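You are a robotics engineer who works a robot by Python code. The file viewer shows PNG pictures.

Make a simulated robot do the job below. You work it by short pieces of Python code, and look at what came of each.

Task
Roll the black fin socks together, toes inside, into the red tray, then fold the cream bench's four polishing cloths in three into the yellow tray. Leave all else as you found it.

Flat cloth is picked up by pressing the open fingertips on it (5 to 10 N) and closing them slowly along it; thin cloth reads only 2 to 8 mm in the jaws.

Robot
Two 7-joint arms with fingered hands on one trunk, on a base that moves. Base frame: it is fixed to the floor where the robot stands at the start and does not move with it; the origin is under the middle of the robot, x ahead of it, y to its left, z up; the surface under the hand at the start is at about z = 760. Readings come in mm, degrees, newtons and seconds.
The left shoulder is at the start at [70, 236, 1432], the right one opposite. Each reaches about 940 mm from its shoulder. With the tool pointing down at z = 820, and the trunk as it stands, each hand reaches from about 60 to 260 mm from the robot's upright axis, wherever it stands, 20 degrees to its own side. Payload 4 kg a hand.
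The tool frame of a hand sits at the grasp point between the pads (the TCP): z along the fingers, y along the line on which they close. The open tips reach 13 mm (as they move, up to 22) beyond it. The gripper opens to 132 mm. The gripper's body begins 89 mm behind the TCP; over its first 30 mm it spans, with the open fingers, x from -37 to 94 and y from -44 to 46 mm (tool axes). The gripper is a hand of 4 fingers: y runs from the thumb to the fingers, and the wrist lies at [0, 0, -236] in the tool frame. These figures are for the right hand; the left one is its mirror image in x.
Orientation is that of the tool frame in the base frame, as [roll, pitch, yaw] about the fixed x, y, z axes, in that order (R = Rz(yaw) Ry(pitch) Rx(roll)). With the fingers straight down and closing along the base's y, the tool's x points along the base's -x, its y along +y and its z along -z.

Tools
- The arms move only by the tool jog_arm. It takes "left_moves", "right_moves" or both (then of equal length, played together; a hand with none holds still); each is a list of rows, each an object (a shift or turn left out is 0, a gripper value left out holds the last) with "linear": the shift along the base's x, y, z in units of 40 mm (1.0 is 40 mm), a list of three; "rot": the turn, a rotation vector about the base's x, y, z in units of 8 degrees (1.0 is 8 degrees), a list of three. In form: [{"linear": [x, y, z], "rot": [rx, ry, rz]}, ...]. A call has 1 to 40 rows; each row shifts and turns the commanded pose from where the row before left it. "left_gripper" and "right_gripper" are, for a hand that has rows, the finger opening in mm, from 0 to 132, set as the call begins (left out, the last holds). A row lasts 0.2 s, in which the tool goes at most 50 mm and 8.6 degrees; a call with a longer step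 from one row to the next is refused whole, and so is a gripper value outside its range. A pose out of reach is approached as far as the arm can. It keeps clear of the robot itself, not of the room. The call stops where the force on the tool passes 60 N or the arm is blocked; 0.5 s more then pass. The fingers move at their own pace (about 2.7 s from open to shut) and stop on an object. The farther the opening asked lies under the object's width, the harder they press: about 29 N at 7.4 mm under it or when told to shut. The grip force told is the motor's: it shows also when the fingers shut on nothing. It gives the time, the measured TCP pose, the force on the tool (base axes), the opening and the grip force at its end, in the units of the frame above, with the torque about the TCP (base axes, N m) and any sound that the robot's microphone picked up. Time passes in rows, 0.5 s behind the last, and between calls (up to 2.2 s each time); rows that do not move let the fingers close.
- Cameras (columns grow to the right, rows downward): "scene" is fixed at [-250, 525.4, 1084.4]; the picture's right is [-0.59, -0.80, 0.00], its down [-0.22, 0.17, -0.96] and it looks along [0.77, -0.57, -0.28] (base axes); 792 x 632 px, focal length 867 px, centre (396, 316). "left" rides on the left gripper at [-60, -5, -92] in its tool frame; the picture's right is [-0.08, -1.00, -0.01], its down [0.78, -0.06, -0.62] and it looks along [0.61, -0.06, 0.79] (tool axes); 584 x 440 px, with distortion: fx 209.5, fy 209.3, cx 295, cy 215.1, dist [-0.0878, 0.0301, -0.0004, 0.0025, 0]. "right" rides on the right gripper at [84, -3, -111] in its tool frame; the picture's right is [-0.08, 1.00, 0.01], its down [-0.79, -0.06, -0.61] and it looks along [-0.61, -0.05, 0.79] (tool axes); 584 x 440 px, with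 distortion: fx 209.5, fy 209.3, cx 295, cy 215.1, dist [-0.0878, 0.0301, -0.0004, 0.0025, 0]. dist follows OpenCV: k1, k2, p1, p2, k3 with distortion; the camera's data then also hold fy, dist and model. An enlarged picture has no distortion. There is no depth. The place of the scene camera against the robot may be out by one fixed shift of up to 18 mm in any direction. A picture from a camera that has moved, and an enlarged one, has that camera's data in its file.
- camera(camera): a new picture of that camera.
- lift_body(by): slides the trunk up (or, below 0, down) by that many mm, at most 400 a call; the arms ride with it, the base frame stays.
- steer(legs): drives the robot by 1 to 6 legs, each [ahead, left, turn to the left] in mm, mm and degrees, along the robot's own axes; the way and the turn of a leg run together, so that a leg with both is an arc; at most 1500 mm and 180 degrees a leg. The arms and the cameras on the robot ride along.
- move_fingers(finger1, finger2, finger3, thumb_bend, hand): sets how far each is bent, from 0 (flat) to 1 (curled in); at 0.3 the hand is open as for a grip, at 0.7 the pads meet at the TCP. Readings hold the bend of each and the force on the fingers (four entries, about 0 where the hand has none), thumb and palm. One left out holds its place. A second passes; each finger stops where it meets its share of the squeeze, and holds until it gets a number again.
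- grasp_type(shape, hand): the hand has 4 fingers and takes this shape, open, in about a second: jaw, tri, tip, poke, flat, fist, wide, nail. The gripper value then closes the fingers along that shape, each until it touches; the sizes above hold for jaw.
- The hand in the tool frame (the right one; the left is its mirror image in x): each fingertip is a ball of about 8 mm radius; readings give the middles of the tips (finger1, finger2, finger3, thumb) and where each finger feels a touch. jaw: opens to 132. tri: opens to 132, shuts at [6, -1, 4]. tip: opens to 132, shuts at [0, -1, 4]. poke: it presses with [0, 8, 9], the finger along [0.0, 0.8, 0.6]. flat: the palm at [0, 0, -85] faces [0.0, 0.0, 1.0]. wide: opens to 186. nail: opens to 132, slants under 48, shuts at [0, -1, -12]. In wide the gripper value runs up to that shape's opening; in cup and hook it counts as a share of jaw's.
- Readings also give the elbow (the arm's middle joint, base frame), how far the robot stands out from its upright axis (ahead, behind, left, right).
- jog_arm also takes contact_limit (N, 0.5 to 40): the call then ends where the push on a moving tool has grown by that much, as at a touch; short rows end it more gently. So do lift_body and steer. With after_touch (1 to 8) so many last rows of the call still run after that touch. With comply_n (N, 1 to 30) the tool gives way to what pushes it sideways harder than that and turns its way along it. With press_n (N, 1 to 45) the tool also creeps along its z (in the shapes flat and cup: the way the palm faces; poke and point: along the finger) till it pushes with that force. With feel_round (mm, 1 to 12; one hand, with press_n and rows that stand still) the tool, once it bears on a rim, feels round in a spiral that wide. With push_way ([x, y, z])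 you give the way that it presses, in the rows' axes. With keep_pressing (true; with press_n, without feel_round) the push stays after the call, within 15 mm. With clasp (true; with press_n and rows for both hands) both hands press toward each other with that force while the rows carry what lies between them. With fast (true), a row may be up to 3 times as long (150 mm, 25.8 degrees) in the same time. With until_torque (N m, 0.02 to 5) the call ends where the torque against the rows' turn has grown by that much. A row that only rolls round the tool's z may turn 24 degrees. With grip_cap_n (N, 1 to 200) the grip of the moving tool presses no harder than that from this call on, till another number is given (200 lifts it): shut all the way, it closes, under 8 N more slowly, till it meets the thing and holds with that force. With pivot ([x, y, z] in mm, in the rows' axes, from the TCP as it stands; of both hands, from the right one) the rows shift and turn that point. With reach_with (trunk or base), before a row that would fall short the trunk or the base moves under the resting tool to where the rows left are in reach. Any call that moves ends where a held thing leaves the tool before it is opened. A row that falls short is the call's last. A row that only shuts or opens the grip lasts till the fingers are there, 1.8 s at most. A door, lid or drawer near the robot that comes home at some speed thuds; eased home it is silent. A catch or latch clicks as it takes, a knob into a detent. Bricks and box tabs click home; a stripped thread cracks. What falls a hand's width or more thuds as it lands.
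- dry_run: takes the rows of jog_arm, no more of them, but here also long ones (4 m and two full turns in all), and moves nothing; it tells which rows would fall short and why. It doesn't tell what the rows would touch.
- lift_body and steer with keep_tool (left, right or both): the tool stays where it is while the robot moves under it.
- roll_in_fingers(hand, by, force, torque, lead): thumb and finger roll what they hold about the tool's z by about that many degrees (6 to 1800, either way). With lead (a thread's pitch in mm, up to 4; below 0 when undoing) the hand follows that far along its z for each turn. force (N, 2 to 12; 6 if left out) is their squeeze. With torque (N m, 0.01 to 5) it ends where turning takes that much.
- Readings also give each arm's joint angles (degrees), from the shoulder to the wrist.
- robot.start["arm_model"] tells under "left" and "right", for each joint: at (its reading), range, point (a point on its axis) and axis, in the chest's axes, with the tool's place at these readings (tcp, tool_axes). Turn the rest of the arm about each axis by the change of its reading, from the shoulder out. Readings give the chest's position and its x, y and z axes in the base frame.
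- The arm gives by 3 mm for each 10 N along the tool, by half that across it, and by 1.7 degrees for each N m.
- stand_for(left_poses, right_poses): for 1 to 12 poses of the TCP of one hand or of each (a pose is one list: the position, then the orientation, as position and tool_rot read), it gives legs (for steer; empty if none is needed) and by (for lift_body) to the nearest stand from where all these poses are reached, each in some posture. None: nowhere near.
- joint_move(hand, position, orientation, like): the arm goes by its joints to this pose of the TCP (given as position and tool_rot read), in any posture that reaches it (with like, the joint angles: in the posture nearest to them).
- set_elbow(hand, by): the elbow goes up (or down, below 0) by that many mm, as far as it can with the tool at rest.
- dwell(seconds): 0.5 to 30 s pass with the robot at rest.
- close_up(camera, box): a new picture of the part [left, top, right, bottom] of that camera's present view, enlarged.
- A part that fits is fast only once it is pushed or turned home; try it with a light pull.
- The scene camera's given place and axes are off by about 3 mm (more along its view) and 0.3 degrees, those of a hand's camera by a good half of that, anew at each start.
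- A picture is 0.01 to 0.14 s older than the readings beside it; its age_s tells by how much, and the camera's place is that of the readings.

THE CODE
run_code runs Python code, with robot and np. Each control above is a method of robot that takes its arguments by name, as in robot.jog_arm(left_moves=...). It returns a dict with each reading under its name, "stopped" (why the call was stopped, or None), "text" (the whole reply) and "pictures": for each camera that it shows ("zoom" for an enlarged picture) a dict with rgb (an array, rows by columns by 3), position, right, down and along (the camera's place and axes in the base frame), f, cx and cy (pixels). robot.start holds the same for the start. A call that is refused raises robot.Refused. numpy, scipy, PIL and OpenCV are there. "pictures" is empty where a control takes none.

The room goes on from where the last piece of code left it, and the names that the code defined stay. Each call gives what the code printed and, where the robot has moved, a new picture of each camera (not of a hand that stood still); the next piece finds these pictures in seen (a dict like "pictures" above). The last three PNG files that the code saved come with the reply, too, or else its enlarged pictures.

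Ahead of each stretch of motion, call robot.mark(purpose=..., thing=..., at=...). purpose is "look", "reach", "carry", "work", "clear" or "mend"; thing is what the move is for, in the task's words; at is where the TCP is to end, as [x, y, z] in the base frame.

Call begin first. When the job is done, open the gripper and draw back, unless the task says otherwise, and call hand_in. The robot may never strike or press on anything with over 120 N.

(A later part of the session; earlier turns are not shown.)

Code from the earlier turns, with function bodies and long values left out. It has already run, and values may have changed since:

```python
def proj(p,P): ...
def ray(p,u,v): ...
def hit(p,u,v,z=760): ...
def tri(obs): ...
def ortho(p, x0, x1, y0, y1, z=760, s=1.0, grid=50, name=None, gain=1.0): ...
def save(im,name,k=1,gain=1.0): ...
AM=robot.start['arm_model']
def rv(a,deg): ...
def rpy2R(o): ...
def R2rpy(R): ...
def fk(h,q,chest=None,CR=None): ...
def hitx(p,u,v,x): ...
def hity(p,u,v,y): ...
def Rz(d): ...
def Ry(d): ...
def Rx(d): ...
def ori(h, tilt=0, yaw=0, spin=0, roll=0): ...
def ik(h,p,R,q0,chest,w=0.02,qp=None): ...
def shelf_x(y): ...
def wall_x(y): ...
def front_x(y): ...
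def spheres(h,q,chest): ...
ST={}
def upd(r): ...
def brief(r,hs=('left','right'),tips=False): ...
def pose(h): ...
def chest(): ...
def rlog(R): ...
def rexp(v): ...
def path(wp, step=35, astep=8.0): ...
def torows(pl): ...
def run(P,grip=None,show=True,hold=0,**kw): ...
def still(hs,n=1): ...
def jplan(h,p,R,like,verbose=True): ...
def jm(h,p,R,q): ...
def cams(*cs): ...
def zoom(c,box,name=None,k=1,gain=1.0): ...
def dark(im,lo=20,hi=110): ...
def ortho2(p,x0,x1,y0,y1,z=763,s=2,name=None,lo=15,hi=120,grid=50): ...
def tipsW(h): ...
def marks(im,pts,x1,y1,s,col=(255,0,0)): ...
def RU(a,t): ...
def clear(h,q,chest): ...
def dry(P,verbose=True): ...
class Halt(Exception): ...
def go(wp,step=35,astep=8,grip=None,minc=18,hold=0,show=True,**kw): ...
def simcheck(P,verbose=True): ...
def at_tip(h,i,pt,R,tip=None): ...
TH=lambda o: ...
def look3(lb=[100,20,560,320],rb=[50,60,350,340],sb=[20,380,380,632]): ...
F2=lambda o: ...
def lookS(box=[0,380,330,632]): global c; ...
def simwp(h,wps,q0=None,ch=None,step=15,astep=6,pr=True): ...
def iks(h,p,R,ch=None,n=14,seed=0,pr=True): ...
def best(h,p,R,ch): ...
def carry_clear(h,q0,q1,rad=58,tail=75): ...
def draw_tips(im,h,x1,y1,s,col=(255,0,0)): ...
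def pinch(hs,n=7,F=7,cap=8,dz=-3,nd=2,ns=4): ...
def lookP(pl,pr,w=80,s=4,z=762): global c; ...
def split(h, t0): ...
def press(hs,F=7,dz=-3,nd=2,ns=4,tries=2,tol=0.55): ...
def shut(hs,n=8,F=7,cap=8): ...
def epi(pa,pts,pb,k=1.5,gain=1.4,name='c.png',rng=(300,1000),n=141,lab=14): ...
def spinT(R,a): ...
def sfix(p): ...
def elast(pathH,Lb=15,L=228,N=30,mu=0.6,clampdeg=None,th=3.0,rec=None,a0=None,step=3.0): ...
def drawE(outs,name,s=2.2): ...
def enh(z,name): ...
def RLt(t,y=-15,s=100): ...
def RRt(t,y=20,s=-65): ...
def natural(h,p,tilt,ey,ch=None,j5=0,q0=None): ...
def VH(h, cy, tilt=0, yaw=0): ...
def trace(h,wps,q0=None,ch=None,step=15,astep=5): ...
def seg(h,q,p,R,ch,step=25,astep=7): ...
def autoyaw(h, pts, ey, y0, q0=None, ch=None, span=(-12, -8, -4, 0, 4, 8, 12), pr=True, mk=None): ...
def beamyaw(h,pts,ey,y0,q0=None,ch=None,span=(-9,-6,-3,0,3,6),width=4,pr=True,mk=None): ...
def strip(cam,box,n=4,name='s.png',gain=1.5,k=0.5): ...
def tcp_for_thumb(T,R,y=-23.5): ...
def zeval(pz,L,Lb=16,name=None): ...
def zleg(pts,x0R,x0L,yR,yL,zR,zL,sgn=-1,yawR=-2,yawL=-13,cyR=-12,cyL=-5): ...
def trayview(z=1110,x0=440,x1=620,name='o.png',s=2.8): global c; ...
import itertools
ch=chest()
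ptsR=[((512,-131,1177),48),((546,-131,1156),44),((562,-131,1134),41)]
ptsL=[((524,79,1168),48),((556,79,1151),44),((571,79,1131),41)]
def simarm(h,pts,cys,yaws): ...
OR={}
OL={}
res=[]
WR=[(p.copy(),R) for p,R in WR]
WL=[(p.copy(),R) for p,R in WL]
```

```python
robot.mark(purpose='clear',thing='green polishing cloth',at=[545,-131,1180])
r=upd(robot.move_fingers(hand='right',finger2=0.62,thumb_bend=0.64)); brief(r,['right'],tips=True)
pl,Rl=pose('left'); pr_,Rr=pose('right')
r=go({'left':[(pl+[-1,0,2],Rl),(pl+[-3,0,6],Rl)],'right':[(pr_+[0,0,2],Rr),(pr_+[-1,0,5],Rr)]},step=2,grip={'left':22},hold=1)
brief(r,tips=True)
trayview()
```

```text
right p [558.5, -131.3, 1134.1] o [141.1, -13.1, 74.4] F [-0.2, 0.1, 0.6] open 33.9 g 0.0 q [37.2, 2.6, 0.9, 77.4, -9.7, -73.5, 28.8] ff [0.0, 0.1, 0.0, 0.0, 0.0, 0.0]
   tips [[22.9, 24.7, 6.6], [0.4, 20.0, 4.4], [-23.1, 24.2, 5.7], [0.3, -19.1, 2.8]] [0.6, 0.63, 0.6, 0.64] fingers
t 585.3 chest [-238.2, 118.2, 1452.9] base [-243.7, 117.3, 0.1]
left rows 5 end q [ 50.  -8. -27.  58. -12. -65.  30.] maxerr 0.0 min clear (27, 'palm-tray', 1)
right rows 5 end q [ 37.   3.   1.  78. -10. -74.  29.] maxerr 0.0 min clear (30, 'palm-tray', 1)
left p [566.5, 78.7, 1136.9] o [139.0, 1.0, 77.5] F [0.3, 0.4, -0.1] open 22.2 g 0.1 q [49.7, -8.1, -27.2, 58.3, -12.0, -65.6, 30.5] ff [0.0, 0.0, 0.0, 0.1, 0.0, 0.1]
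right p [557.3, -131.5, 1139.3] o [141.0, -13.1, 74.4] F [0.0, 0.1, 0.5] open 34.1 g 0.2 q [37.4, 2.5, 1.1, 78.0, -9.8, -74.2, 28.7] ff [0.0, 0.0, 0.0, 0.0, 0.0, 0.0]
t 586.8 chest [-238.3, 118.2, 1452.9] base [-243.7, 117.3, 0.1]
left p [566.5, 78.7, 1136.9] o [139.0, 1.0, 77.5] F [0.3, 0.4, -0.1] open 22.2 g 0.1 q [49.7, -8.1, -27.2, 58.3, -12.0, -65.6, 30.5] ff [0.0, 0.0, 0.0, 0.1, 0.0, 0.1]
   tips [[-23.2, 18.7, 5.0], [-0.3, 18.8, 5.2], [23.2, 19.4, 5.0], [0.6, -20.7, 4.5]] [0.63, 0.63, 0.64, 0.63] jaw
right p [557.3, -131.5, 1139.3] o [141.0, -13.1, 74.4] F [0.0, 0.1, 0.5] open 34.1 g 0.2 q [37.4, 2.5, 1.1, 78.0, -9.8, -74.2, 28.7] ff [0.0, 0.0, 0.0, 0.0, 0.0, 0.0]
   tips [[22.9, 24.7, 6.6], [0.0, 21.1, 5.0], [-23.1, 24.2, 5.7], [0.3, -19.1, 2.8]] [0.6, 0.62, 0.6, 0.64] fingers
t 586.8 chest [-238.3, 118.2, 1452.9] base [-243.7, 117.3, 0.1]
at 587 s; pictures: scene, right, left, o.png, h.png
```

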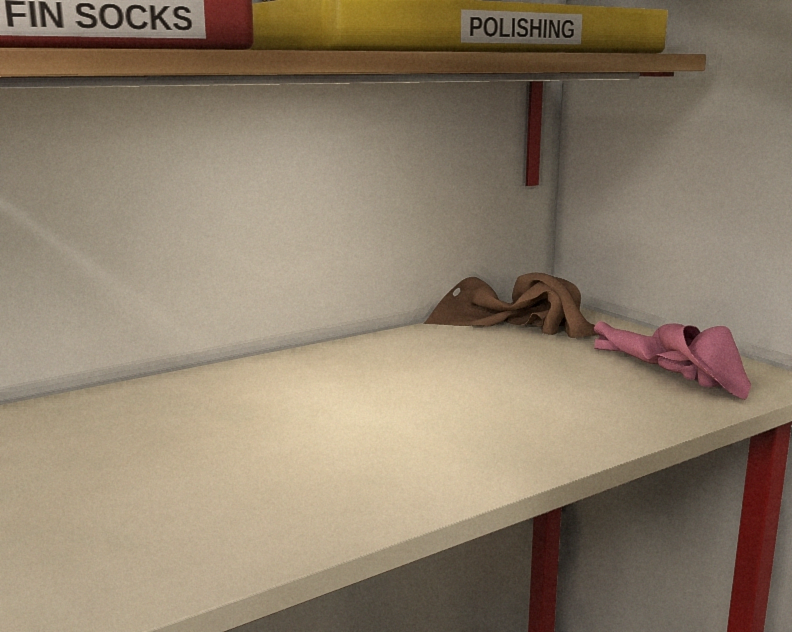

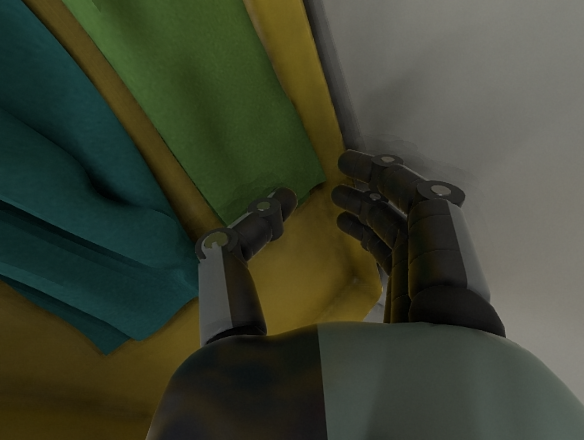

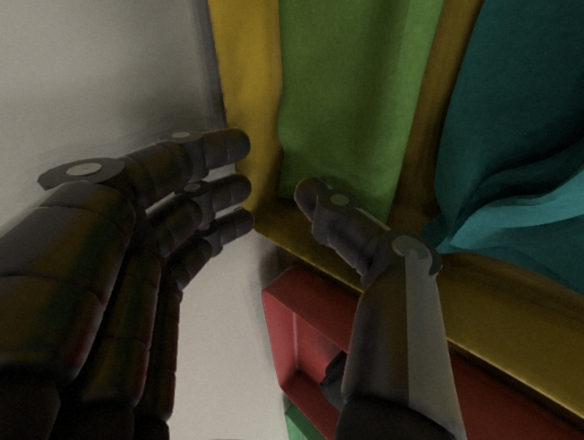

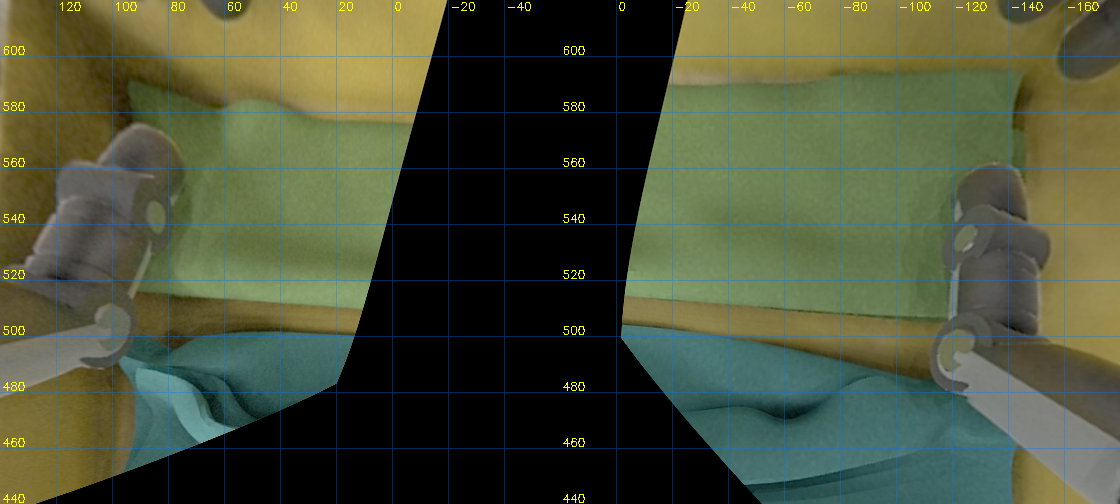

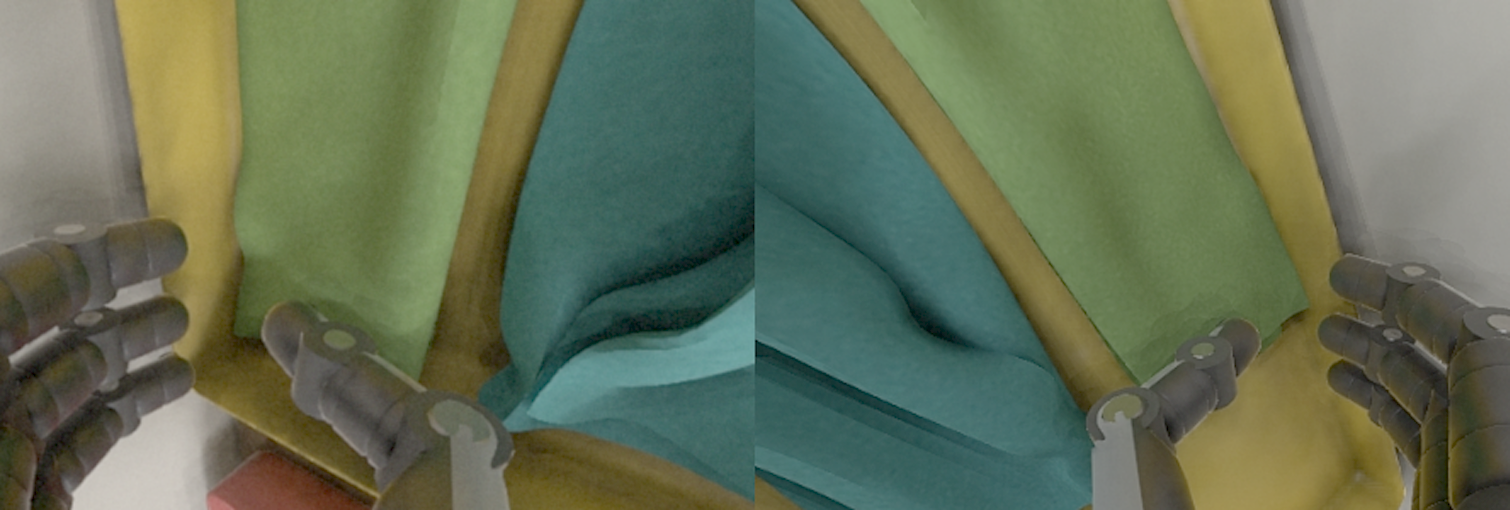

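```python
pl,Rl=pose('left'); pr_,Rr=pose('right')
robot.mark(purpose='clear',thing='green polishing cloth',at=[515,-140,1215])
r=go({'left':[(pl+[-4,0,28],Rl),((525,95,1215),VH('left',-12,48,-12))],'right':[(pr_+[-4,0,28],Rr),((515,-140,1215),VH('right',-20,48,-2))]},step=[14,25],hold=1)
c=cams('left','right')
save(np.hstack([ortho(c['left'],380,610,-160,140,z=1115,s=2.4,gain=1.9,grid=20),ortho(c['right'],380,610,-180,120,z=1115,s=2.4,gain=1.9,grid=20)]),'o.png')
save(np.hstack([c['left']['rgb'],c['right']['rgb']]),'h.png',k=1.4,gain=1.9)
print(c['left']['position'],c['right']['position'])
```

```text
left rows 6 end q [ 43.  -3. -29.  82. -12. -75.  32.] maxerr 0.0 min clear (41, 'palm-tray', 1)
right rows 6 end q [ 32.   3.   2.  97. -11. -80.  29.] maxerr 0.0 min clear (44, 'palm-tray', 1)
left p [525.4, 95.5, 1214.7] o [132.2, 0.0, 77.9] F [0.1, 0.0, 0.9] open 22.1 g 0.1 q [43.5, -3.4, -28.6, 82.0, -12.1, -75.6, 32.0] ff [0.1, 0.0, 0.0, 0.1, 0.0, 0.0]
right p [515.3, -139.7, 1214.2] o [133.8, -13.0, 75.6] F [-0.4, 0.1, 0.2] open 34.1 g 0.1 q [32.3, 3.0, 1.8, 96.6, -10.4, -81.0, 28.6] ff [0.0, 0.0, 0.0, 0.0, 0.0, 0.1]
t 588.7 chest [-238.2, 118.3, 1452.9] base [-243.7, 117.3, 0.1]
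[ 441.8   50.9 1269.8] [ 445.8  -58.6 1305.1]
at 589 s; pictures: scene, right, left, o.png, h.png
```

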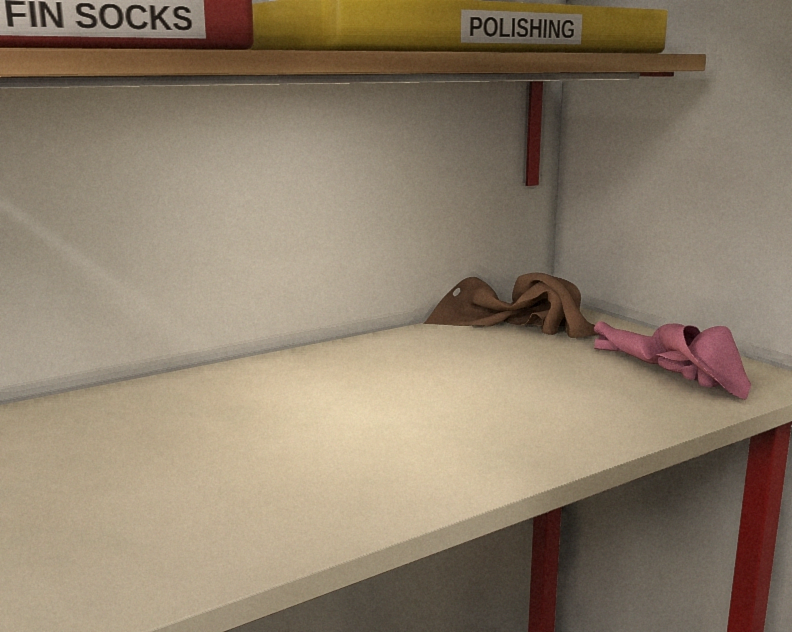

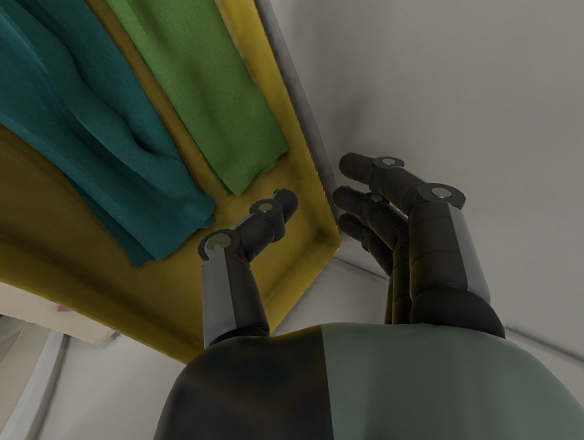

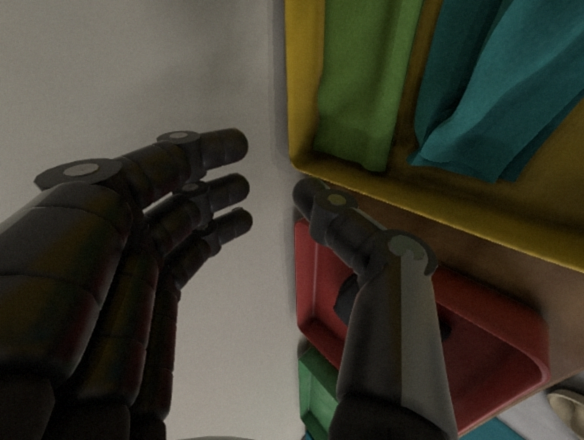

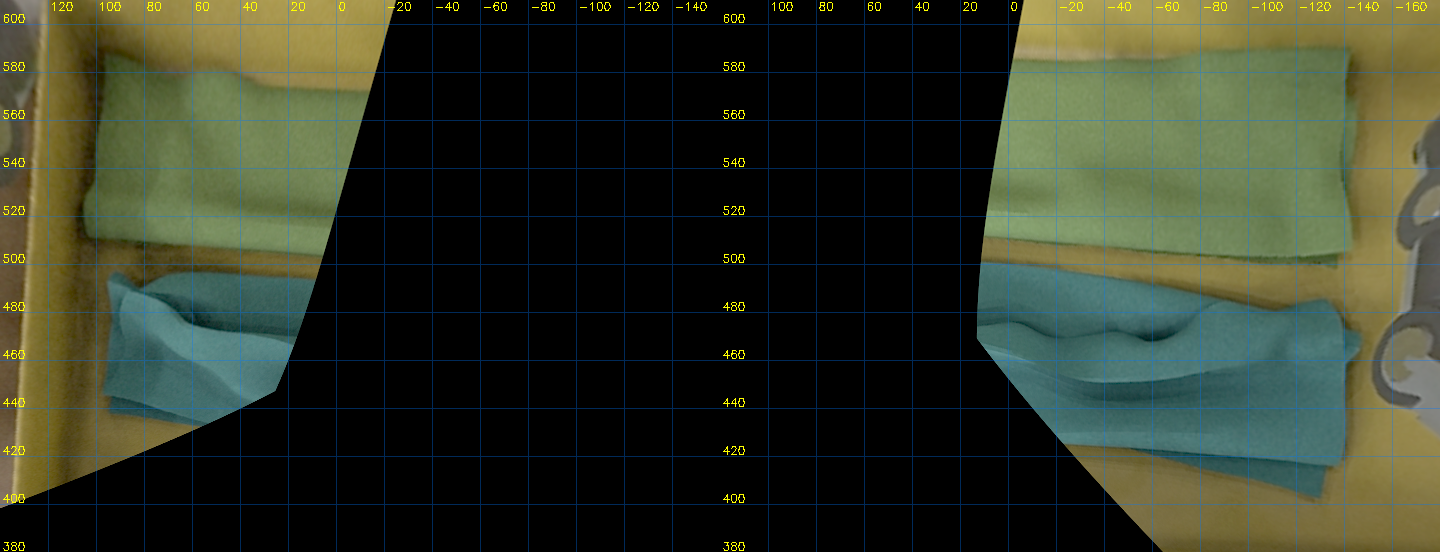

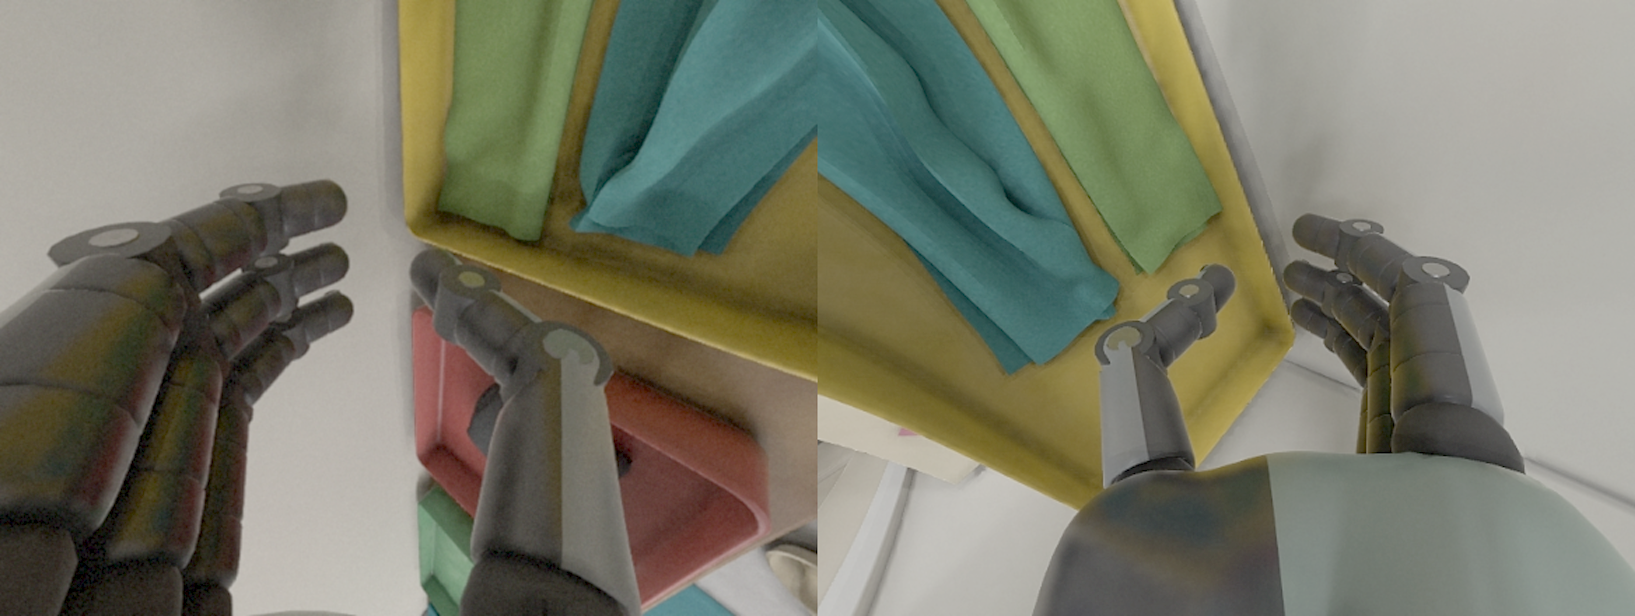

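```python
zL=zoom('left',[400,60,560,200],'zl.png',gain=2.0,k=1.5); zR=zoom('right',[90,140,250,280],'zr.png',gain=2.0,k=1.5)
zM=zoom('right',[0,0,240,200],'zm.png',gain=2.0,k=1.5)
print(zL['rgb'].shape,zR['rgb'].shape)
```

```text
(443, 584, 3) (443, 584, 3)
at 589 s; pictures: zl.png, zr.png, zm.png
```

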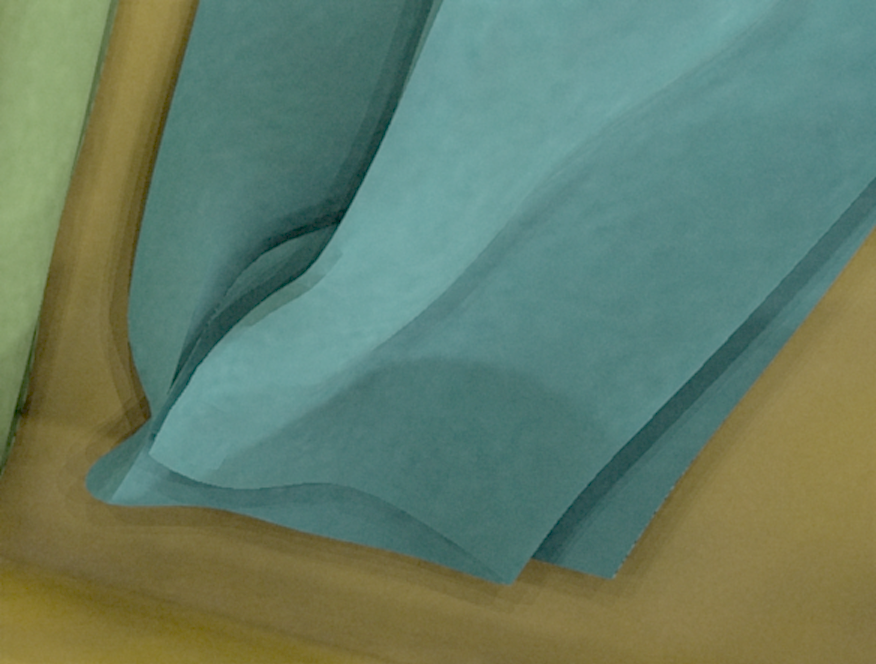

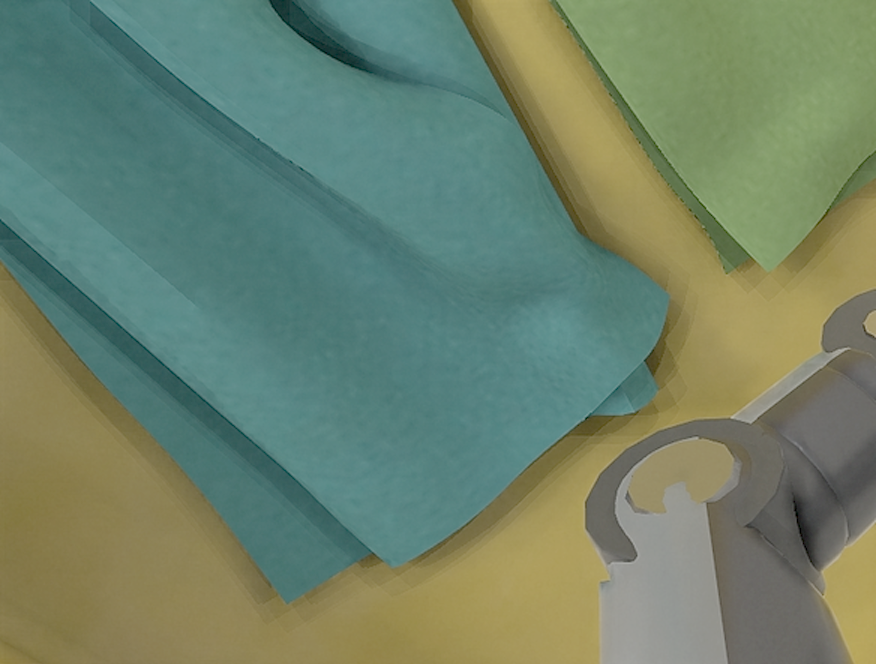

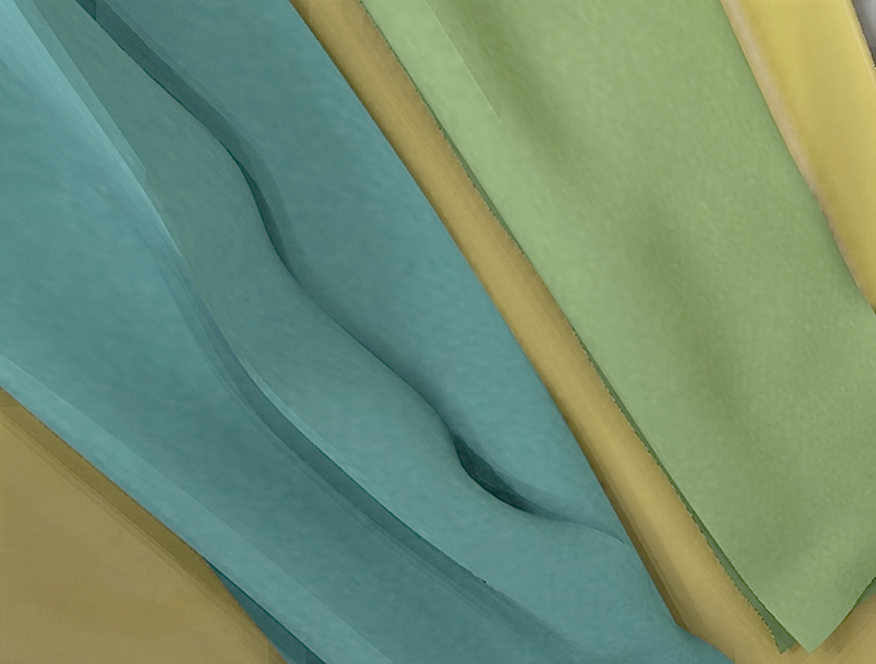

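```python
print(AM['right']['range'],AM['left']['range'])
ch=chest(); print(ch, fk('right',ST['right_joint angles'],ch)[2].round())
for dx in (0,-30,-60,-90,-120):
  for t in (0,8,15):
    out=[]
    for h,p,cy in (('right',(428,-122,1112),-8),('left',(455,80,1112),-8)):
        q,e,a=ik(h,np.array(p,float),VH(h,cy,t,0 if h=='right' else -10),np.array(ST[h+'_joint angles'],float),ch+[dx,0,5],w=0.01)
        out.append((q.round(),round(e,1),round(a,1),fk(h,q,ch+[dx,0,5])[2][3].round()))
    print(dx,t,*out[0],'|',*out[1])
```

```text
[[-66.0, 170.0], [-10.0, 147.0], [-147.0, 147.0], [2.0, 144.0], [-84.0, 84.0], [-115.0, 115.0], [-172.0, 172.0]] [[-66.0, 170.0], [-10.0, 147.0], [-147.0, 147.0], [2.0, 144.0], [-84.0, 84.0], [-115.0, 115.0], [-172.0, 172.0]]
[-238.2  118.3 1452.9] [[-170.  -44. 1453.]
 [-170. -117. 1453.]
 [-114. -123. 1365.]
 [  43. -136. 1177.]
 [ 280. -145. 1329.]
 [ 340. -133. 1377.]
 [ 381. -135. 1340.]]
0 0 [  43.    0.    0.   72.   -0. -114.    8.] 3.7 0.8 [  89. -119. 1224.] | [  50.   -9.  -44.   65.   63. -114.  -29.] 60.5 9.6 [ 107.  278. 1259.]
0 8 [  38.   -2.    6.   81.  -14. -111.   17.] 0.0 0.0 [  67. -107. 1202.] | [  92.   -9. -108.   38.  -71.   10.  132.] 6.5 2.9 [ 169.  270. 1458.]
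0 15 [  33.   -2.    6.   88.  -14. -106.   17.] 0.0 0.0 [  45. -107. 1184.] | [ 69.  -9. -38.  36. -80. -62. 102.] 0.0 0.0 [ 156.  281. 1358.]
-30 0 [  49.   -1.    5.   62.  -13. -111.   17.] 0.0 0.0 [  82. -115. 1253.] | [ 76.  -9. -43.  22. -78. -48.  96.] 24.9 11.7 [ 136.  278. 1398.]
-30 8 [  43.   -1.    5.   72.  -14. -107.   17.] 0.0 0.0 [  59. -113. 1224.] | [ 76.  -9. -48.  25. -75. -46.  98.] 13.6 6.3 [ 135.  276. 1396.]
-30 15 [  37.   -1.    5.   80.  -15. -103.   18.] 0.0 0.0 [  37. -112. 1202.] | [ 75.  -9. -51.  28. -73. -47. 100.] 3.8 1.7 [ 134.  275. 1391.]
-60 0 [  56.    0.    4.   49.  -12. -105.   17.] 0.0 0.0 [  75. -121. 1288.] | [ 73.  -9. -29.  22. -67. -60.  81.] 32.0 14.3 [ 104.  285. 1383.]
-60 8 [  48.   -0.    4.   62.  -14. -103.   18.] 0.0 0.0 [  50. -118. 1250.] | [ 72.  -9. -34.  25. -66. -58.  83.] 20.2 9.0 [ 102.  282. 1379.]
-60 15 [ 43.  -0.   4.  71. -15. -99.  19.] 0.0 0.0 [  28. -118. 1224.] | [ 71.  -9. -38.  28. -63. -57.  84.] 10.1 4.4 [ 101.  280. 1374.]
-90 0 [ 65.   1.   2.  31.  -9. -96.  15.] 0.0 0.0 [  69. -124. 1341.] | [ 72.  -9. -24.  22. -58. -63.  70.] 40.7 16.7 [  73.  287. 1378.]
-90 8 [ 55.   1.   3.  50. -13. -97.  18.] 0.0 0.0 [  42. -123. 1283.] | [ 71.  -9. -29.  25. -56. -60.  72.] 28.4 11.6 [  71.  284. 1372.]
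-90 15 [ 48.   1.   3.  61. -14. -95.  19.] 0.0 0.0 [  20. -123. 1250.] | [ 70.  -9. -34.  27. -54. -59.  73.] 17.8 7.1 [  69.  282. 1367.]
-120 0 [ 76.   0.   0.  10.   0. -84.   8.] 7.3 2.4 [  55. -120. 1405.] | [ 71.  -9. -22.  21. -50. -63.  61.] 50.7 19.2 [  43.  288. 1376.]
-120 8 [ 64.   1.   1.  33. -10. -89.  16.] 0.0 0.0 [  36. -126. 1334.] | [ 70.  -9. -27.  24. -48. -60.  63.] 38.1 14.3 [  41.  285. 1370.]
-120 15 [ 55.   1.   1.  49. -13. -89.  19.] 0.0 0.0 [  13. -127. 1285.] | [ 70.  -9. -32.  26. -46. -58.  64.] 27.3 10.0 [  39.  283. 1365.]
at 589 s; pictures: none, as the robot has not moved
```

```python
print({k:v for k,v in ST.items() if not k.startswith(('left','right'))})
for dx,dy in ((-30,-40),(-30,-70),(-30,-100),(-10,-70),(-50,-70)):
  for t in (0,6):
   for cyL in (-8,-25):
    out=[]
    for h,p,cy in (('right',(428,-122,1112),-8),('left',(455,80,1112),cyL)):
        q,e,a=ik(h,np.array(p,float),VH(h,cy,t,0 if h=='right' else -10),np.array(ST[h+'_joint angles'],float),ch+[dx,dy,5],w=0.01)
        out.append((q.round(),round(e,1),round(a,1),fk(h,q,ch+[dx,dy,5])[2][3].round()))
    print(dx,dy,t,cyL,*out[0],'|',*out[1])
```

```text
{'stopped': None, 'clock': 588.7, 'trunk travel left (down, up)': [-933.0, 7.0], 'robot x, y, heading': [-243.7, 117.3, 0.1], 'stands out': [810.0, 290.0, 300.0, 310.0], 'chest position': [-238.2, 118.3, 1452.9], 'chest axes': [[1.0, -0.0007, -0.0045], [0.0007, 1.0, 0.0007], [0.0045, -0.0007, 1.0]], 'arm_model': {'left': {'at': [-19.78, 10.19, -23.77, 123.42, 5.11, -101.86, 110.64], 'range': [[-66.0, 170.0], [-10.0, 147.0], [-147.0, 147.0], [2.0, 144.0], [-84.0, 84.0], [-115.0, 115.0], [-172.0, 172.0]], 'point': [[68.6, 162.2, 0.3], [68.6, 235.5, 0.3], [34.0, 253.9, -96.2], [-20.5, 284.5, -333.3], [232.4, 162.2, -309.0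], [304.4, 135.0, -293.5], [303.9, 135.1, -348.5]], 'axis': [[0.0, -1.0, 0.0], [0.9413, 0.0, -0.3375], [0.3322, -0.1769, 0.9265], [-0.434, -0.9007, -0.0164], [-0.184, 0.0708, 0.9804], [-0.3537, -0.9353, 0.0012], [0.0085, -0.0019, 1.0]], 'slides': [False, False, False, False, False, False, False], 'tcp': [302.4, 135.4, -529.9], 'tool_axes': [[-1.0, 0.0013, 0.0085], [0.0013, 1.0, 0.0019], [-0.0085, 0.0019, -1.0]]}, 'right': {'at': [-20.33, 6.91, -18.15, 134.69, -0.98, -112.98, -69.71], 'range': [[-66.0, 170.0], [-10.0, 147.0], [-147.0, 147.0], [2.0, 144.0], [-84.0, 84.0], [-115.0, 115.0], [-172.0, 172.0]], 'point': [[68.6, -162.3, 0.3], [68.6, -235.6, 0.3], [32.8, -248.1, -96.7], [-23.3, -267.7, -334.6], [231.2, -178.2, -252.5], [298.7, -153.0, -221.4], [299.1, -153.2, -276.4]], 'axis': [[0.0, -1.0, 0.0], [-0.938, 0.0, 0.3466], [-0.344, -0.1203, -0.9312], [0.3319, -0.9433, -0.0007], [0.3732, 0.132, -0.9183], [0.3466, -0.938, 0.006], [0.0075, -0.0036, -1.0]], 'slides': [False, False, False, False, False, False, False], 'tcp': [300.5, -153.9, -457.8], 'tool_axes': [[-1.0, 0.0002, -0.0075], [0.0002, 1.0, -0.0036], [0.0075, -0.0036, -1.0]]}}, 'stopped in row 5 (right hand)': "the force on the tool changed by as much as was asked; the commanded pose now lies on the row's line, as far along as the tool got", 'stopped in row 3 (right hand)': "the force on the tool changed by as much as was asked; the commanded pose now lies on the row's line, as far along as the tool got", 'the right forearm leant on something, up to 32 N': '', 'stops so far': 2, 'stopped in row 8 (right hand)': 'the arm was blocked (forearm on something outside); the commanded pose is now the measured one', 'the right forearm leant on something, up to 11 N': '', 'stopped in row 6 (left hand)': 'the held thing left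 the tool; the commanded pose is now the measured one', 'stopped in row 7 (right hand)': "the force on the tool changed by as much as was asked; the commanded pose now lies on the row's line, as far along as the tool got", 'stopped in row 2 (right hand)': 'the held thing left the tool; the commanded pose is now the measured one', 'the right forearm leant on something, up to 21 N': ''}
-30 -40 0 -8 [  49.   -3.    2.   61.  -12. -111.   20.] 0.0 0.0 [  82. -138. 1254.] | [ 74.  -9. -19.  17. -70. -70.  77.] 17.7 7.8 [ 137.  249. 1392.]
-30 -40 0 -25 [  49.   -3.    2.   61.  -12. -111.   20.] 0.0 0.0 [  82. -138. 1254.] | [ 74.  -9. -19.  17. -70. -70.  60.] 17.7 7.8 [ 137.  249. 1392.]
-30 -40 6 -8 [  44.   -3.    2.   70.  -13. -108.   21.] 0.0 0.0 [  64. -138. 1231.] | [ 73.  -9. -26.  20. -71. -66.  82.] 8.6 4.0 [ 135.  246. 1388.]
-30 -40 6 -25 [  44.   -3.    2.   70.  -13. -108.   21.] 0.0 0.0 [  64. -138. 1231.] | [ 73.  -9. -26.  20. -71. -66.  65.] 8.7 4.0 [ 135.  246. 1388.]
-30 -70 0 -8 [  49.   -5.    0.   60.  -11. -110.   22.] 0.0 0.0 [  83. -155. 1256.] | [ 75.  -9. -10.  13. -61. -79.  64.] 10.6 4.0 [ 139.  224. 1398.]
-30 -70 0 -25 [  49.   -5.    0.   60.  -11. -110.   22.] 0.0 0.0 [  83. -155. 1256.] | [ 75.  -9. -10.  13. -61. -79.  47.] 10.6 4.0 [ 139.  224. 1398.]
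-30 -70 6 -8 [  44.   -5.   -1.   69.  -12. -108.   23.] 0.0 0.0 [  65. -156. 1233.] | [ 73.  -9. -16.  17. -65. -76.  71.] 1.7 0.7 [ 137.  221. 1390.]
-30 -70 6 -25 [  44.   -5.   -1.   69.  -12. -108.   23.] 0.0 0.0 [  65. -156. 1233.] | [ 73.  -9. -16.  17. -65. -76.  54.] 1.7 0.7 [ 137.  221. 1390.]
-30 -100 0 -8 [  50.   -7.   -2.   59.  -10. -109.   25.] 0.0 0.0 [  84. -172. 1260.] | [ 75.  -9.  -6.  12. -49. -85.  52.] 1.1 0.4 [ 140.  196. 1401.]
-30 -100 0 -25 [  50.   -7.   -2.   59.  -10. -109.   25.] 0.0 0.0 [  84. -172. 1260.] | [ 75.  -9.  -6.  12. -49. -85.  35.] 1.1 0.4 [ 140.  196. 1401.]
-30 -100 6 -8 [  45.   -7.   -3.   68.  -11. -107.   25.] 0.0 0.0 [  66. -174. 1236.] | [ 63.  -9.  -2.  34. -58. -93.  58.] 0.0 0.0 [ 121.  199. 1333.]
-30 -100 6 -25 [  45.   -7.   -3.   68.  -11. -107.   25.] 0.0 0.0 [  66. -174. 1236.] | [ 63.  -9.  -2.  34. -58. -93.  41.] 0.0 0.0 [ 121.  199. 1333.]
-10 -70 0 -8 [  45.   -6.    0.   67.  -11. -113.   22.] 0.0 0.0 [  88. -152. 1237.] | [ 75.  -9. -13.  13. -70. -78.  74.] 7.1 2.9 [ 159.  223. 1400.]
-10 -70 0 -25 [  45.   -6.    0.   67.  -11. -113.   22.] 0.0 0.0 [  88. -152. 1237.] | [ 75.  -9. -13.  13. -70. -78.  57.] 7.1 2.9 [ 159.  223. 1400.]
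-10 -70 6 -8 [  41.   -5.   -1.   75.  -12. -111.   23.] 0.0 0.0 [  70. -154. 1217.] | [ 70.  -9. -13.  24. -75. -81.  81.] 0.0 0.0 [ 152.  223. 1371.]
-10 -70 6 -25 [  41.   -5.   -1.   75.  -12. -111.   23.] 0.0 0.0 [  70. -154. 1217.] | [ 70.  -9. -13.  24. -75. -81.  64.] 0.0 0.0 [ 152.  223. 1371.]
-50 -70 0 -8 [  54.   -5.    0.   52.  -11. -106.   22.] 0.0 0.0 [  78. -157. 1278.] | [ 74.  -9.  -9.  14. -52. -79.  55.] 14.9 5.4 [ 118.  225. 1396.]
-50 -70 0 -25 [  54.   -5.    0.   52.  -11. -106.   22.] 0.0 0.0 [  78. -157. 1278.] | [ 74.  -9.  -9.  14. -52. -79.  38.] 14.9 5.5 [ 118.  225. 1396.]
-50 -70 6 -8 [  48.   -5.   -1.   62.  -12. -105.   23.] 0.0 0.0 [  60. -158. 1251.] | [ 73.  -9. -14.  17. -56. -76.  61.] 5.5 2.2 [ 116.  222. 1387.]
-50 -70 6 -25 [  48.   -5.   -1.   62.  -12. -105.   23.] 0.0 0.0 [  60. -158. 1251.] | [ 73.  -9. -14.  17. -56. -76.  44.] 5.5 2.2 [ 116.  222. 1387.]
at 589 s; pictures: none, as the robot has not moved
```

```python
def VL(h,cy,tilt,lean):
    # upright VH; tilt: fingers swing forward; lean: wrist goes outward
    R=VH(h,0,0,0); s=-1 if h=='left' else 1
    return Rz(cy)@Rx(s*lean)@Ry(-tilt)@R
print(VL('left',0,0,20).round(2)); print(VL('right',0,0,20).round(2))
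for dx,dy in ((0,0),(-30,0),(0,-40),(-30,-40)):
  for t in (0,8):
   for lean in (15,25,35):
    R=VL('left',-8,t,lean); p=np.array((455,80,1112.))
    q,e,a=ik('left',p,R,np.array(ST['left_joint angles'],float),ch+[dx,dy,5],w=0.01)
    print(dx,dy,t,lean,q.round(),round(e,1),round(a,1),fk('left',q,ch+[dx,dy,5])[2][3].round(),clear('left',q,ch+[dx,dy,5]))
```

```text
[[-0.   1.   0. ]
 [ 0.9  0.  -0.3]
 [-0.3 -0.  -0.9]]
[[ 0.   1.   0. ]
 [ 0.9 -0.   0.3]
 [ 0.3 -0.  -0.9]]
0 0 0 15 [ 75.  -9. -21.  14. -77. -55.  85.] 10.0 4.5 [ 168.  288. 1398.] (29, 'palm-tray')
0 0 0 25 [ 76.  -9.   5.   3. -61. -68.  59.] 2.5 0.8 [ 171.  302. 1407.] (23, 'palm-tray')
0 0 0 35 [ 69.  -9.  23.  12. -57. -78.  49.] 0.0 0.0 [ 163.  312. 1363.] (14, 'palm-tray')
0 0 8 15 [ 69.  -9. -17.  26. -77. -63.  87.] 0.0 0.0 [ 160.  290. 1363.] (29, 'palm-tray')
0 0 8 25 [ 63.  -9.   1.  30. -77. -69.  79.] 0.0 0.0 [ 150.  300. 1331.] (23, 'palm-tray')
0 0 8 35 [ 60.  -9.  13.  30. -77. -70.  72.] 0.0 0.0 [ 145.  307. 1315.] (13, 'palm-tray')
-30 0 0 15 [ 75.  -9. -10.  11. -66. -63.  70.] 17.9 6.9 [ 138.  294. 1397.] (28, 'palm-tray')
-30 0 0 25 [ 76.  -9.  11.   3. -48. -71.  45.] 10.2 3.2 [ 142.  305. 1405.] (23, 'palm-tray')
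-30 0 0 35 [ 74.  -9.  27.   3. -31. -77.  24.] 3.4 1.0 [ 140.  314. 1391.] (14, 'palm-tray')
-30 0 8 15 [ 73.  -9. -21.  17. -68. -56.  78.] 5.0 2.1 [ 136.  288. 1389.] (28, 'palm-tray')
-30 0 8 25 [ 71.  -9.   0.  15. -61. -65.  62.] 0.0 0.0 [ 135.  300. 1374.] (23, 'palm-tray')
-30 0 8 35 [ 66.  -9.  17.  19. -59. -71.  53.] 0.0 0.0 [ 127.  308. 1345.] (13, 'palm-tray')
0 -40 0 15 [ 74.  -9.   1.  10. -65. -77.  65.] 0.0 0.0 [ 169.  260. 1397.] (30, 'palm-tray')
0 -40 0 25 [ 68.  -9.  19.  19. -65. -86.  58.] 0.0 0.0 [ 160.  270. 1354.] (24, 'palm-tray')
0 -40 0 35 [ 65.  -9.  33.  21. -62. -89.  49.] 0.0 0.0 [ 155.  276. 1337.] (14, 'palm-tray')
0 -40 8 15 [ 63.  -9.   1.  33. -81. -80.  82.] 0.0 0.0 [ 150.  260. 1330.] (29, 'palm-tray')
0 -40 8 25 [ 60.  -9.  13.  34. -82. -80.  76.] 0.0 0.0 [ 145.  267. 1315.] (23, 'palm-tray')
0 -40 8 35 [ 59.  -9.  24.  32. -81. -79.  70.] 0.0 0.0 [ 142.  275. 1307.] (13, 'palm-tray')
-30 -40 0 15 [ 78.  -9.   3.   3. -48. -75.  47.] 6.0 1.9 [ 143.  261. 1417.] (30, 'palm-tray')
-30 -40 0 25 [ 73.  -9.  18.   9. -37. -82.  32.] 0.0 0.0 [ 139.  269. 1386.] (24, 'palm-tray')
-30 -40 0 35 [ 69.  -9.  31.  14. -32. -86.  22.] 0.0 0.0 [ 133.  276. 1361.] (14, 'palm-tray')
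-30 -40 8 15 [ 66.  -9.   0.  26. -63. -78.  64.] 0.0 0.0 [ 128.  260. 1350.] (29, 'palm-tray')
-30 -40 8 25 [ 63.  -9.  14.  28. -63. -80.  57.] 0.0 0.0 [ 122.  267. 1332.] (23, 'palm-tray')
-30 -40 8 35 [ 62.  -9.  27.  27. -61. -81.  49.] 0.0 0.0 [ 119.  273. 1322.] (13, 'palm-tray')
at 589 s; pictures: none, as the robot has not moved
```

```python
cOld=dict(c)
for y in (-30,0,25):
  for t,lean in ((4,0),(8,0),(8,10),(12,10)):
    R=VL('right',-12,t,lean); p=np.array((455,y,1117.))
    q,em,ey=seg('right',np.array(ST['right_joint angles'],float),p+[0,0,50],R,ch,step=15,astep=5)
    q2,em2,ey2=seg('right',q,p,R,ch,step=15,astep=5)
    print(y,t,lean,q.round(),round(em,1),q2.round(),round(em2,1),clear('right',q2,ch))
```

```text
-30 4 0 [  50.   -6.   -6.   69.   -1. -114.   21.] 5.8 [  46.   -5.   -7.   67.   -1. -110.   21.] 0.0 (39, 'palm-tray')
-30 8 0 [  47.   -6.   -4.   74.  -10. -114.   28.] 0.0 [  44.   -6.   -5.   72.  -10. -108.   29.] 0.0 (38, 'palm-tray')
-30 8 10 [  45.   -9.    3.   78.   -3. -112.   19.] 0.0 [  41.   -9.    3.   76.   -4. -106.   19.] 0.0 (36, 'palm-tray')
-30 12 10 [  42.   -9.    3.   82.   -6. -110.   22.] 0.0 [  38.   -8.    2.   80.   -7. -104.   22.] 0.0 (35, 'palm-tray')
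0 4 0 [  51.   -8.   -8.   67.   -1. -114.   24.] 3.0 [  47.   -7.   -9.   65.   -1. -109.   24.] 0.0 (39, 'palm-tray')
0 8 0 [  48.   -8.   -7.   72.   -9. -113.   30.] 0.0 [  44.   -7.   -8.   70.   -9. -108.   31.] 0.0 (38, 'palm-tray')
0 8 10 [  45.   -9.   -3.   77.    7. -111.   15.] 0.0 [  41.   -9.   -3.   75.    7. -106.   14.] 0.0 (36, 'palm-tray')
0 12 10 [  42.   -9.   -4.   81.    3. -109.   19.] 0.0 [  39.   -9.   -4.   79.    2. -103.   19.] 0.0 (35, 'palm-tray')
25 4 0 [  52.   -9.  -12.   65.    5. -114.   22.] 0.0 [  48.   -9.  -12.   63.    5. -108.   22.] 0.0 (39, 'palm-tray')
25 8 0 [  49.   -9.  -11.   70.   -3. -113.   29.] 0.0 [  45.   -8.  -12.   68.   -3. -107.   29.] 0.0 (38, 'palm-tray')
25 8 10 [  46.   -9.   -9.   75.   17. -111.   10.] 0.0 [  43.   -9.  -10.   72.   23. -105.    5.] 0.0 (36, 'palm-tray')
25 12 10 [  43.   -9.   -9.   79.   11. -109.   15.] 0.0 [  39.   -9.   -9.   77.   13. -103.   13.] 0.0 (35, 'palm-tray')
at 589 s; pictures: none, as the robot has not moved
```

```python
q,yw,e,el=natural('left',np.array([400,215,1230.]),58,420); print(q.round(),yw,e,el.round())
WL=[((470,170,1235),spinT(ori('left',54,-18),45)),((400,215,1230),ori('left',58,-28))]
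print(np.round(R2rpy(VH('left',-12,48,-12))),np.round(R2rpy(WL[0][1])),np.round(R2rpy(WL[1][1])))
WR=[((485,-75,1205),VL('right',-14,30,0)),((457,15,1172),VL('right',-12,11,0))]
P=path({'left':WL,'right':WR},30,8); print(simcheck(P)); print(trace('left',WL)); print(trace('right',WR))
```

```text
[ 20.  13. -26. 122.  -0. -79.   0.] -8.511855294348416 7.814678090691996e-13 [ -29.  420. 1141.]
[132.   0.  78.] [136.  35. 102.] [180.  58. 152.]
left rows 12 end q [ 26.   3.   3. 115. -83. -62. 155.] maxerr 0.1 min clear (103, 'palm-tray', 1)
right rows 12 end q [  47.   -8.  -10.   74.   -7. -112.   32.] maxerr 0.0 min clear (92, 'palm-tray', 12)
92
[(array([ 26.,  -9., -10., 105.,  -8., -78.,  48.]), np.float64(0.0), 294, 318, 294), (array([ 26.,   3.,   3., 115., -83., -62., 155.]), np.float64(0.1), 296, 376, 376)]
[(array([  41.,    3.,  -11.,   89.,  -10., -102.,   32.]), np.float64(0.0), -139, -127, -127), (array([  47.,   -8.,  -10.,   74.,   -8., -112.,   32.]), np.float64(0.0), -117, -62, -62)]
at 589 s; pictures: none, as the robot has not moved
```

```python
pL=np.array([400,190,1235.]); qn,yw,e,el=natural('left',pL,52,410); print(qn.round(),yw,e,el.round())
RL=fk('left',qn,chest())[1]; print(np.round(R2rpy(RL)))
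qL=jplan('left',pL,ori('left',52,yw),qn)
```

```text
[ 28.  12. -32. 118.  -0. -89.   0.] -5.157863896002016 2.8421709430404007e-13 [  13.  410. 1162.]
[132. -24.  65.]
left q [ 35.5  15.9 -49.1 115.8  50.7 -90.3  87. ] err 0.0 0.0 clear (104, 'palm-tray', np.float64(0.0)) tip zmin 1193 arm-arm 65 mid [ 511.8  133.2 1237.6] [ 484.   160.7 1247.1] [ 445.9  179.  1245.9]
at 589 s; pictures: none, as the robot has not moved
```

```python
for j7 in (100,115,125):
    l=qn.copy(); l[6]=j7; qL=jplan('left',pL,ori('left',52,yw),l)
```

```text
left q [ 28.5  13.1 -35.3 117.9   8.9 -89.1 115. ] err 0.0 0.0 clear (104, 'palm-tray', np.float64(0.0)) tip zmin 1193 arm-arm 65 mid [ 504.2  127.5 1224.9] [ 475.6  153.6 1229.6] [ 440.5  174.2 1232.9]
left q [ 27.9  12.4 -33.2 118.    2.5 -89.  119.3] err 0.0 0.0 clear (104, 'palm-tray', np.float64(0.0)) tip zmin 1193 arm-arm 65 mid [ 503.2  126.1 1223.8] [ 474.3  151.9 1228. ] [ 439.7  173.1 1231.7]
left q [ 27.5  11.9 -31.9 118.   -1.7 -89.  122.1] err 0.0 0.0 clear (104, 'palm-tray', np.float64(0.0)) tip zmin 1193 arm-arm 65 mid [ 502.4  125.1 1223.1] [ 473.4  150.7 1227.1] [ 439.1  172.2 1231.1]
at 589 s; pictures: none, as the robot has not moved
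```

```python
robot.mark(purpose='clear',thing='green polishing cloth',at=[400,190,1235])
jm('left',pL,ori('left',52,yw),qL)
robot.mark(purpose='mend',thing='teal polishing cloth',at=[457,15,1172])
r=go({'right':WR},step=30,astep=8,hold=1)
c=cams('left','right')
save(np.hstack([ortho(c['left'],400,530,-160,120,z=1115,s=3,gain=1.9,grid=20),ortho(c['right'],400,530,-160,120,z=1115,s=3,gain=1.9,grid=20)]),'o.png')
save(np.hstack([c['left']['rgb'],c['right']['rgb']]),'h.png',k=1.4,gain=1.9)
print(c['left']['position'],c['right']['position'])
```

```text
left p [400.1, 190.5, 1234.9] o [-179.8, 52.0, 174.8] F [0.1, 0.5, 0.5] open 22.1 g 0.1 q [30.8, 14.3, -40.8, 117.4, 27.8, -89.2, 101.6] ff [0.1, 0.0, 0.0, 0.0, 0.0, 0.0]
t 590.7 chest [-239.5, 118.9, 1453.4] base [-243.7, 117.3, 0.1]
right rows 7 end q [  47.   -8.  -10.   74.   -8. -112.   32.] maxerr 0.0 min clear (92, 'palm-tray', 7)
right p [458.5, 14.1, 1171.7] o [168.8, -0.3, 78.1] F [-0.3, -0.1, 0.0] open 34.2 g 0.1 q [47.3, -8.0, -10.1, 74.2, -6.4, -111.6, 30.5] ff [0.1, 0.0, 0.0, 0.1, 0.0, 0.0]
t 593.2 chest [-239.3, 119.9, 1453.3] base [-243.7, 117.3, 0.1]
[ 364.8  184.9 1340.6] [ 446.8   94.3 1281.8]
at 593 s; pictures: scene, right, left, o.png, h.png
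```

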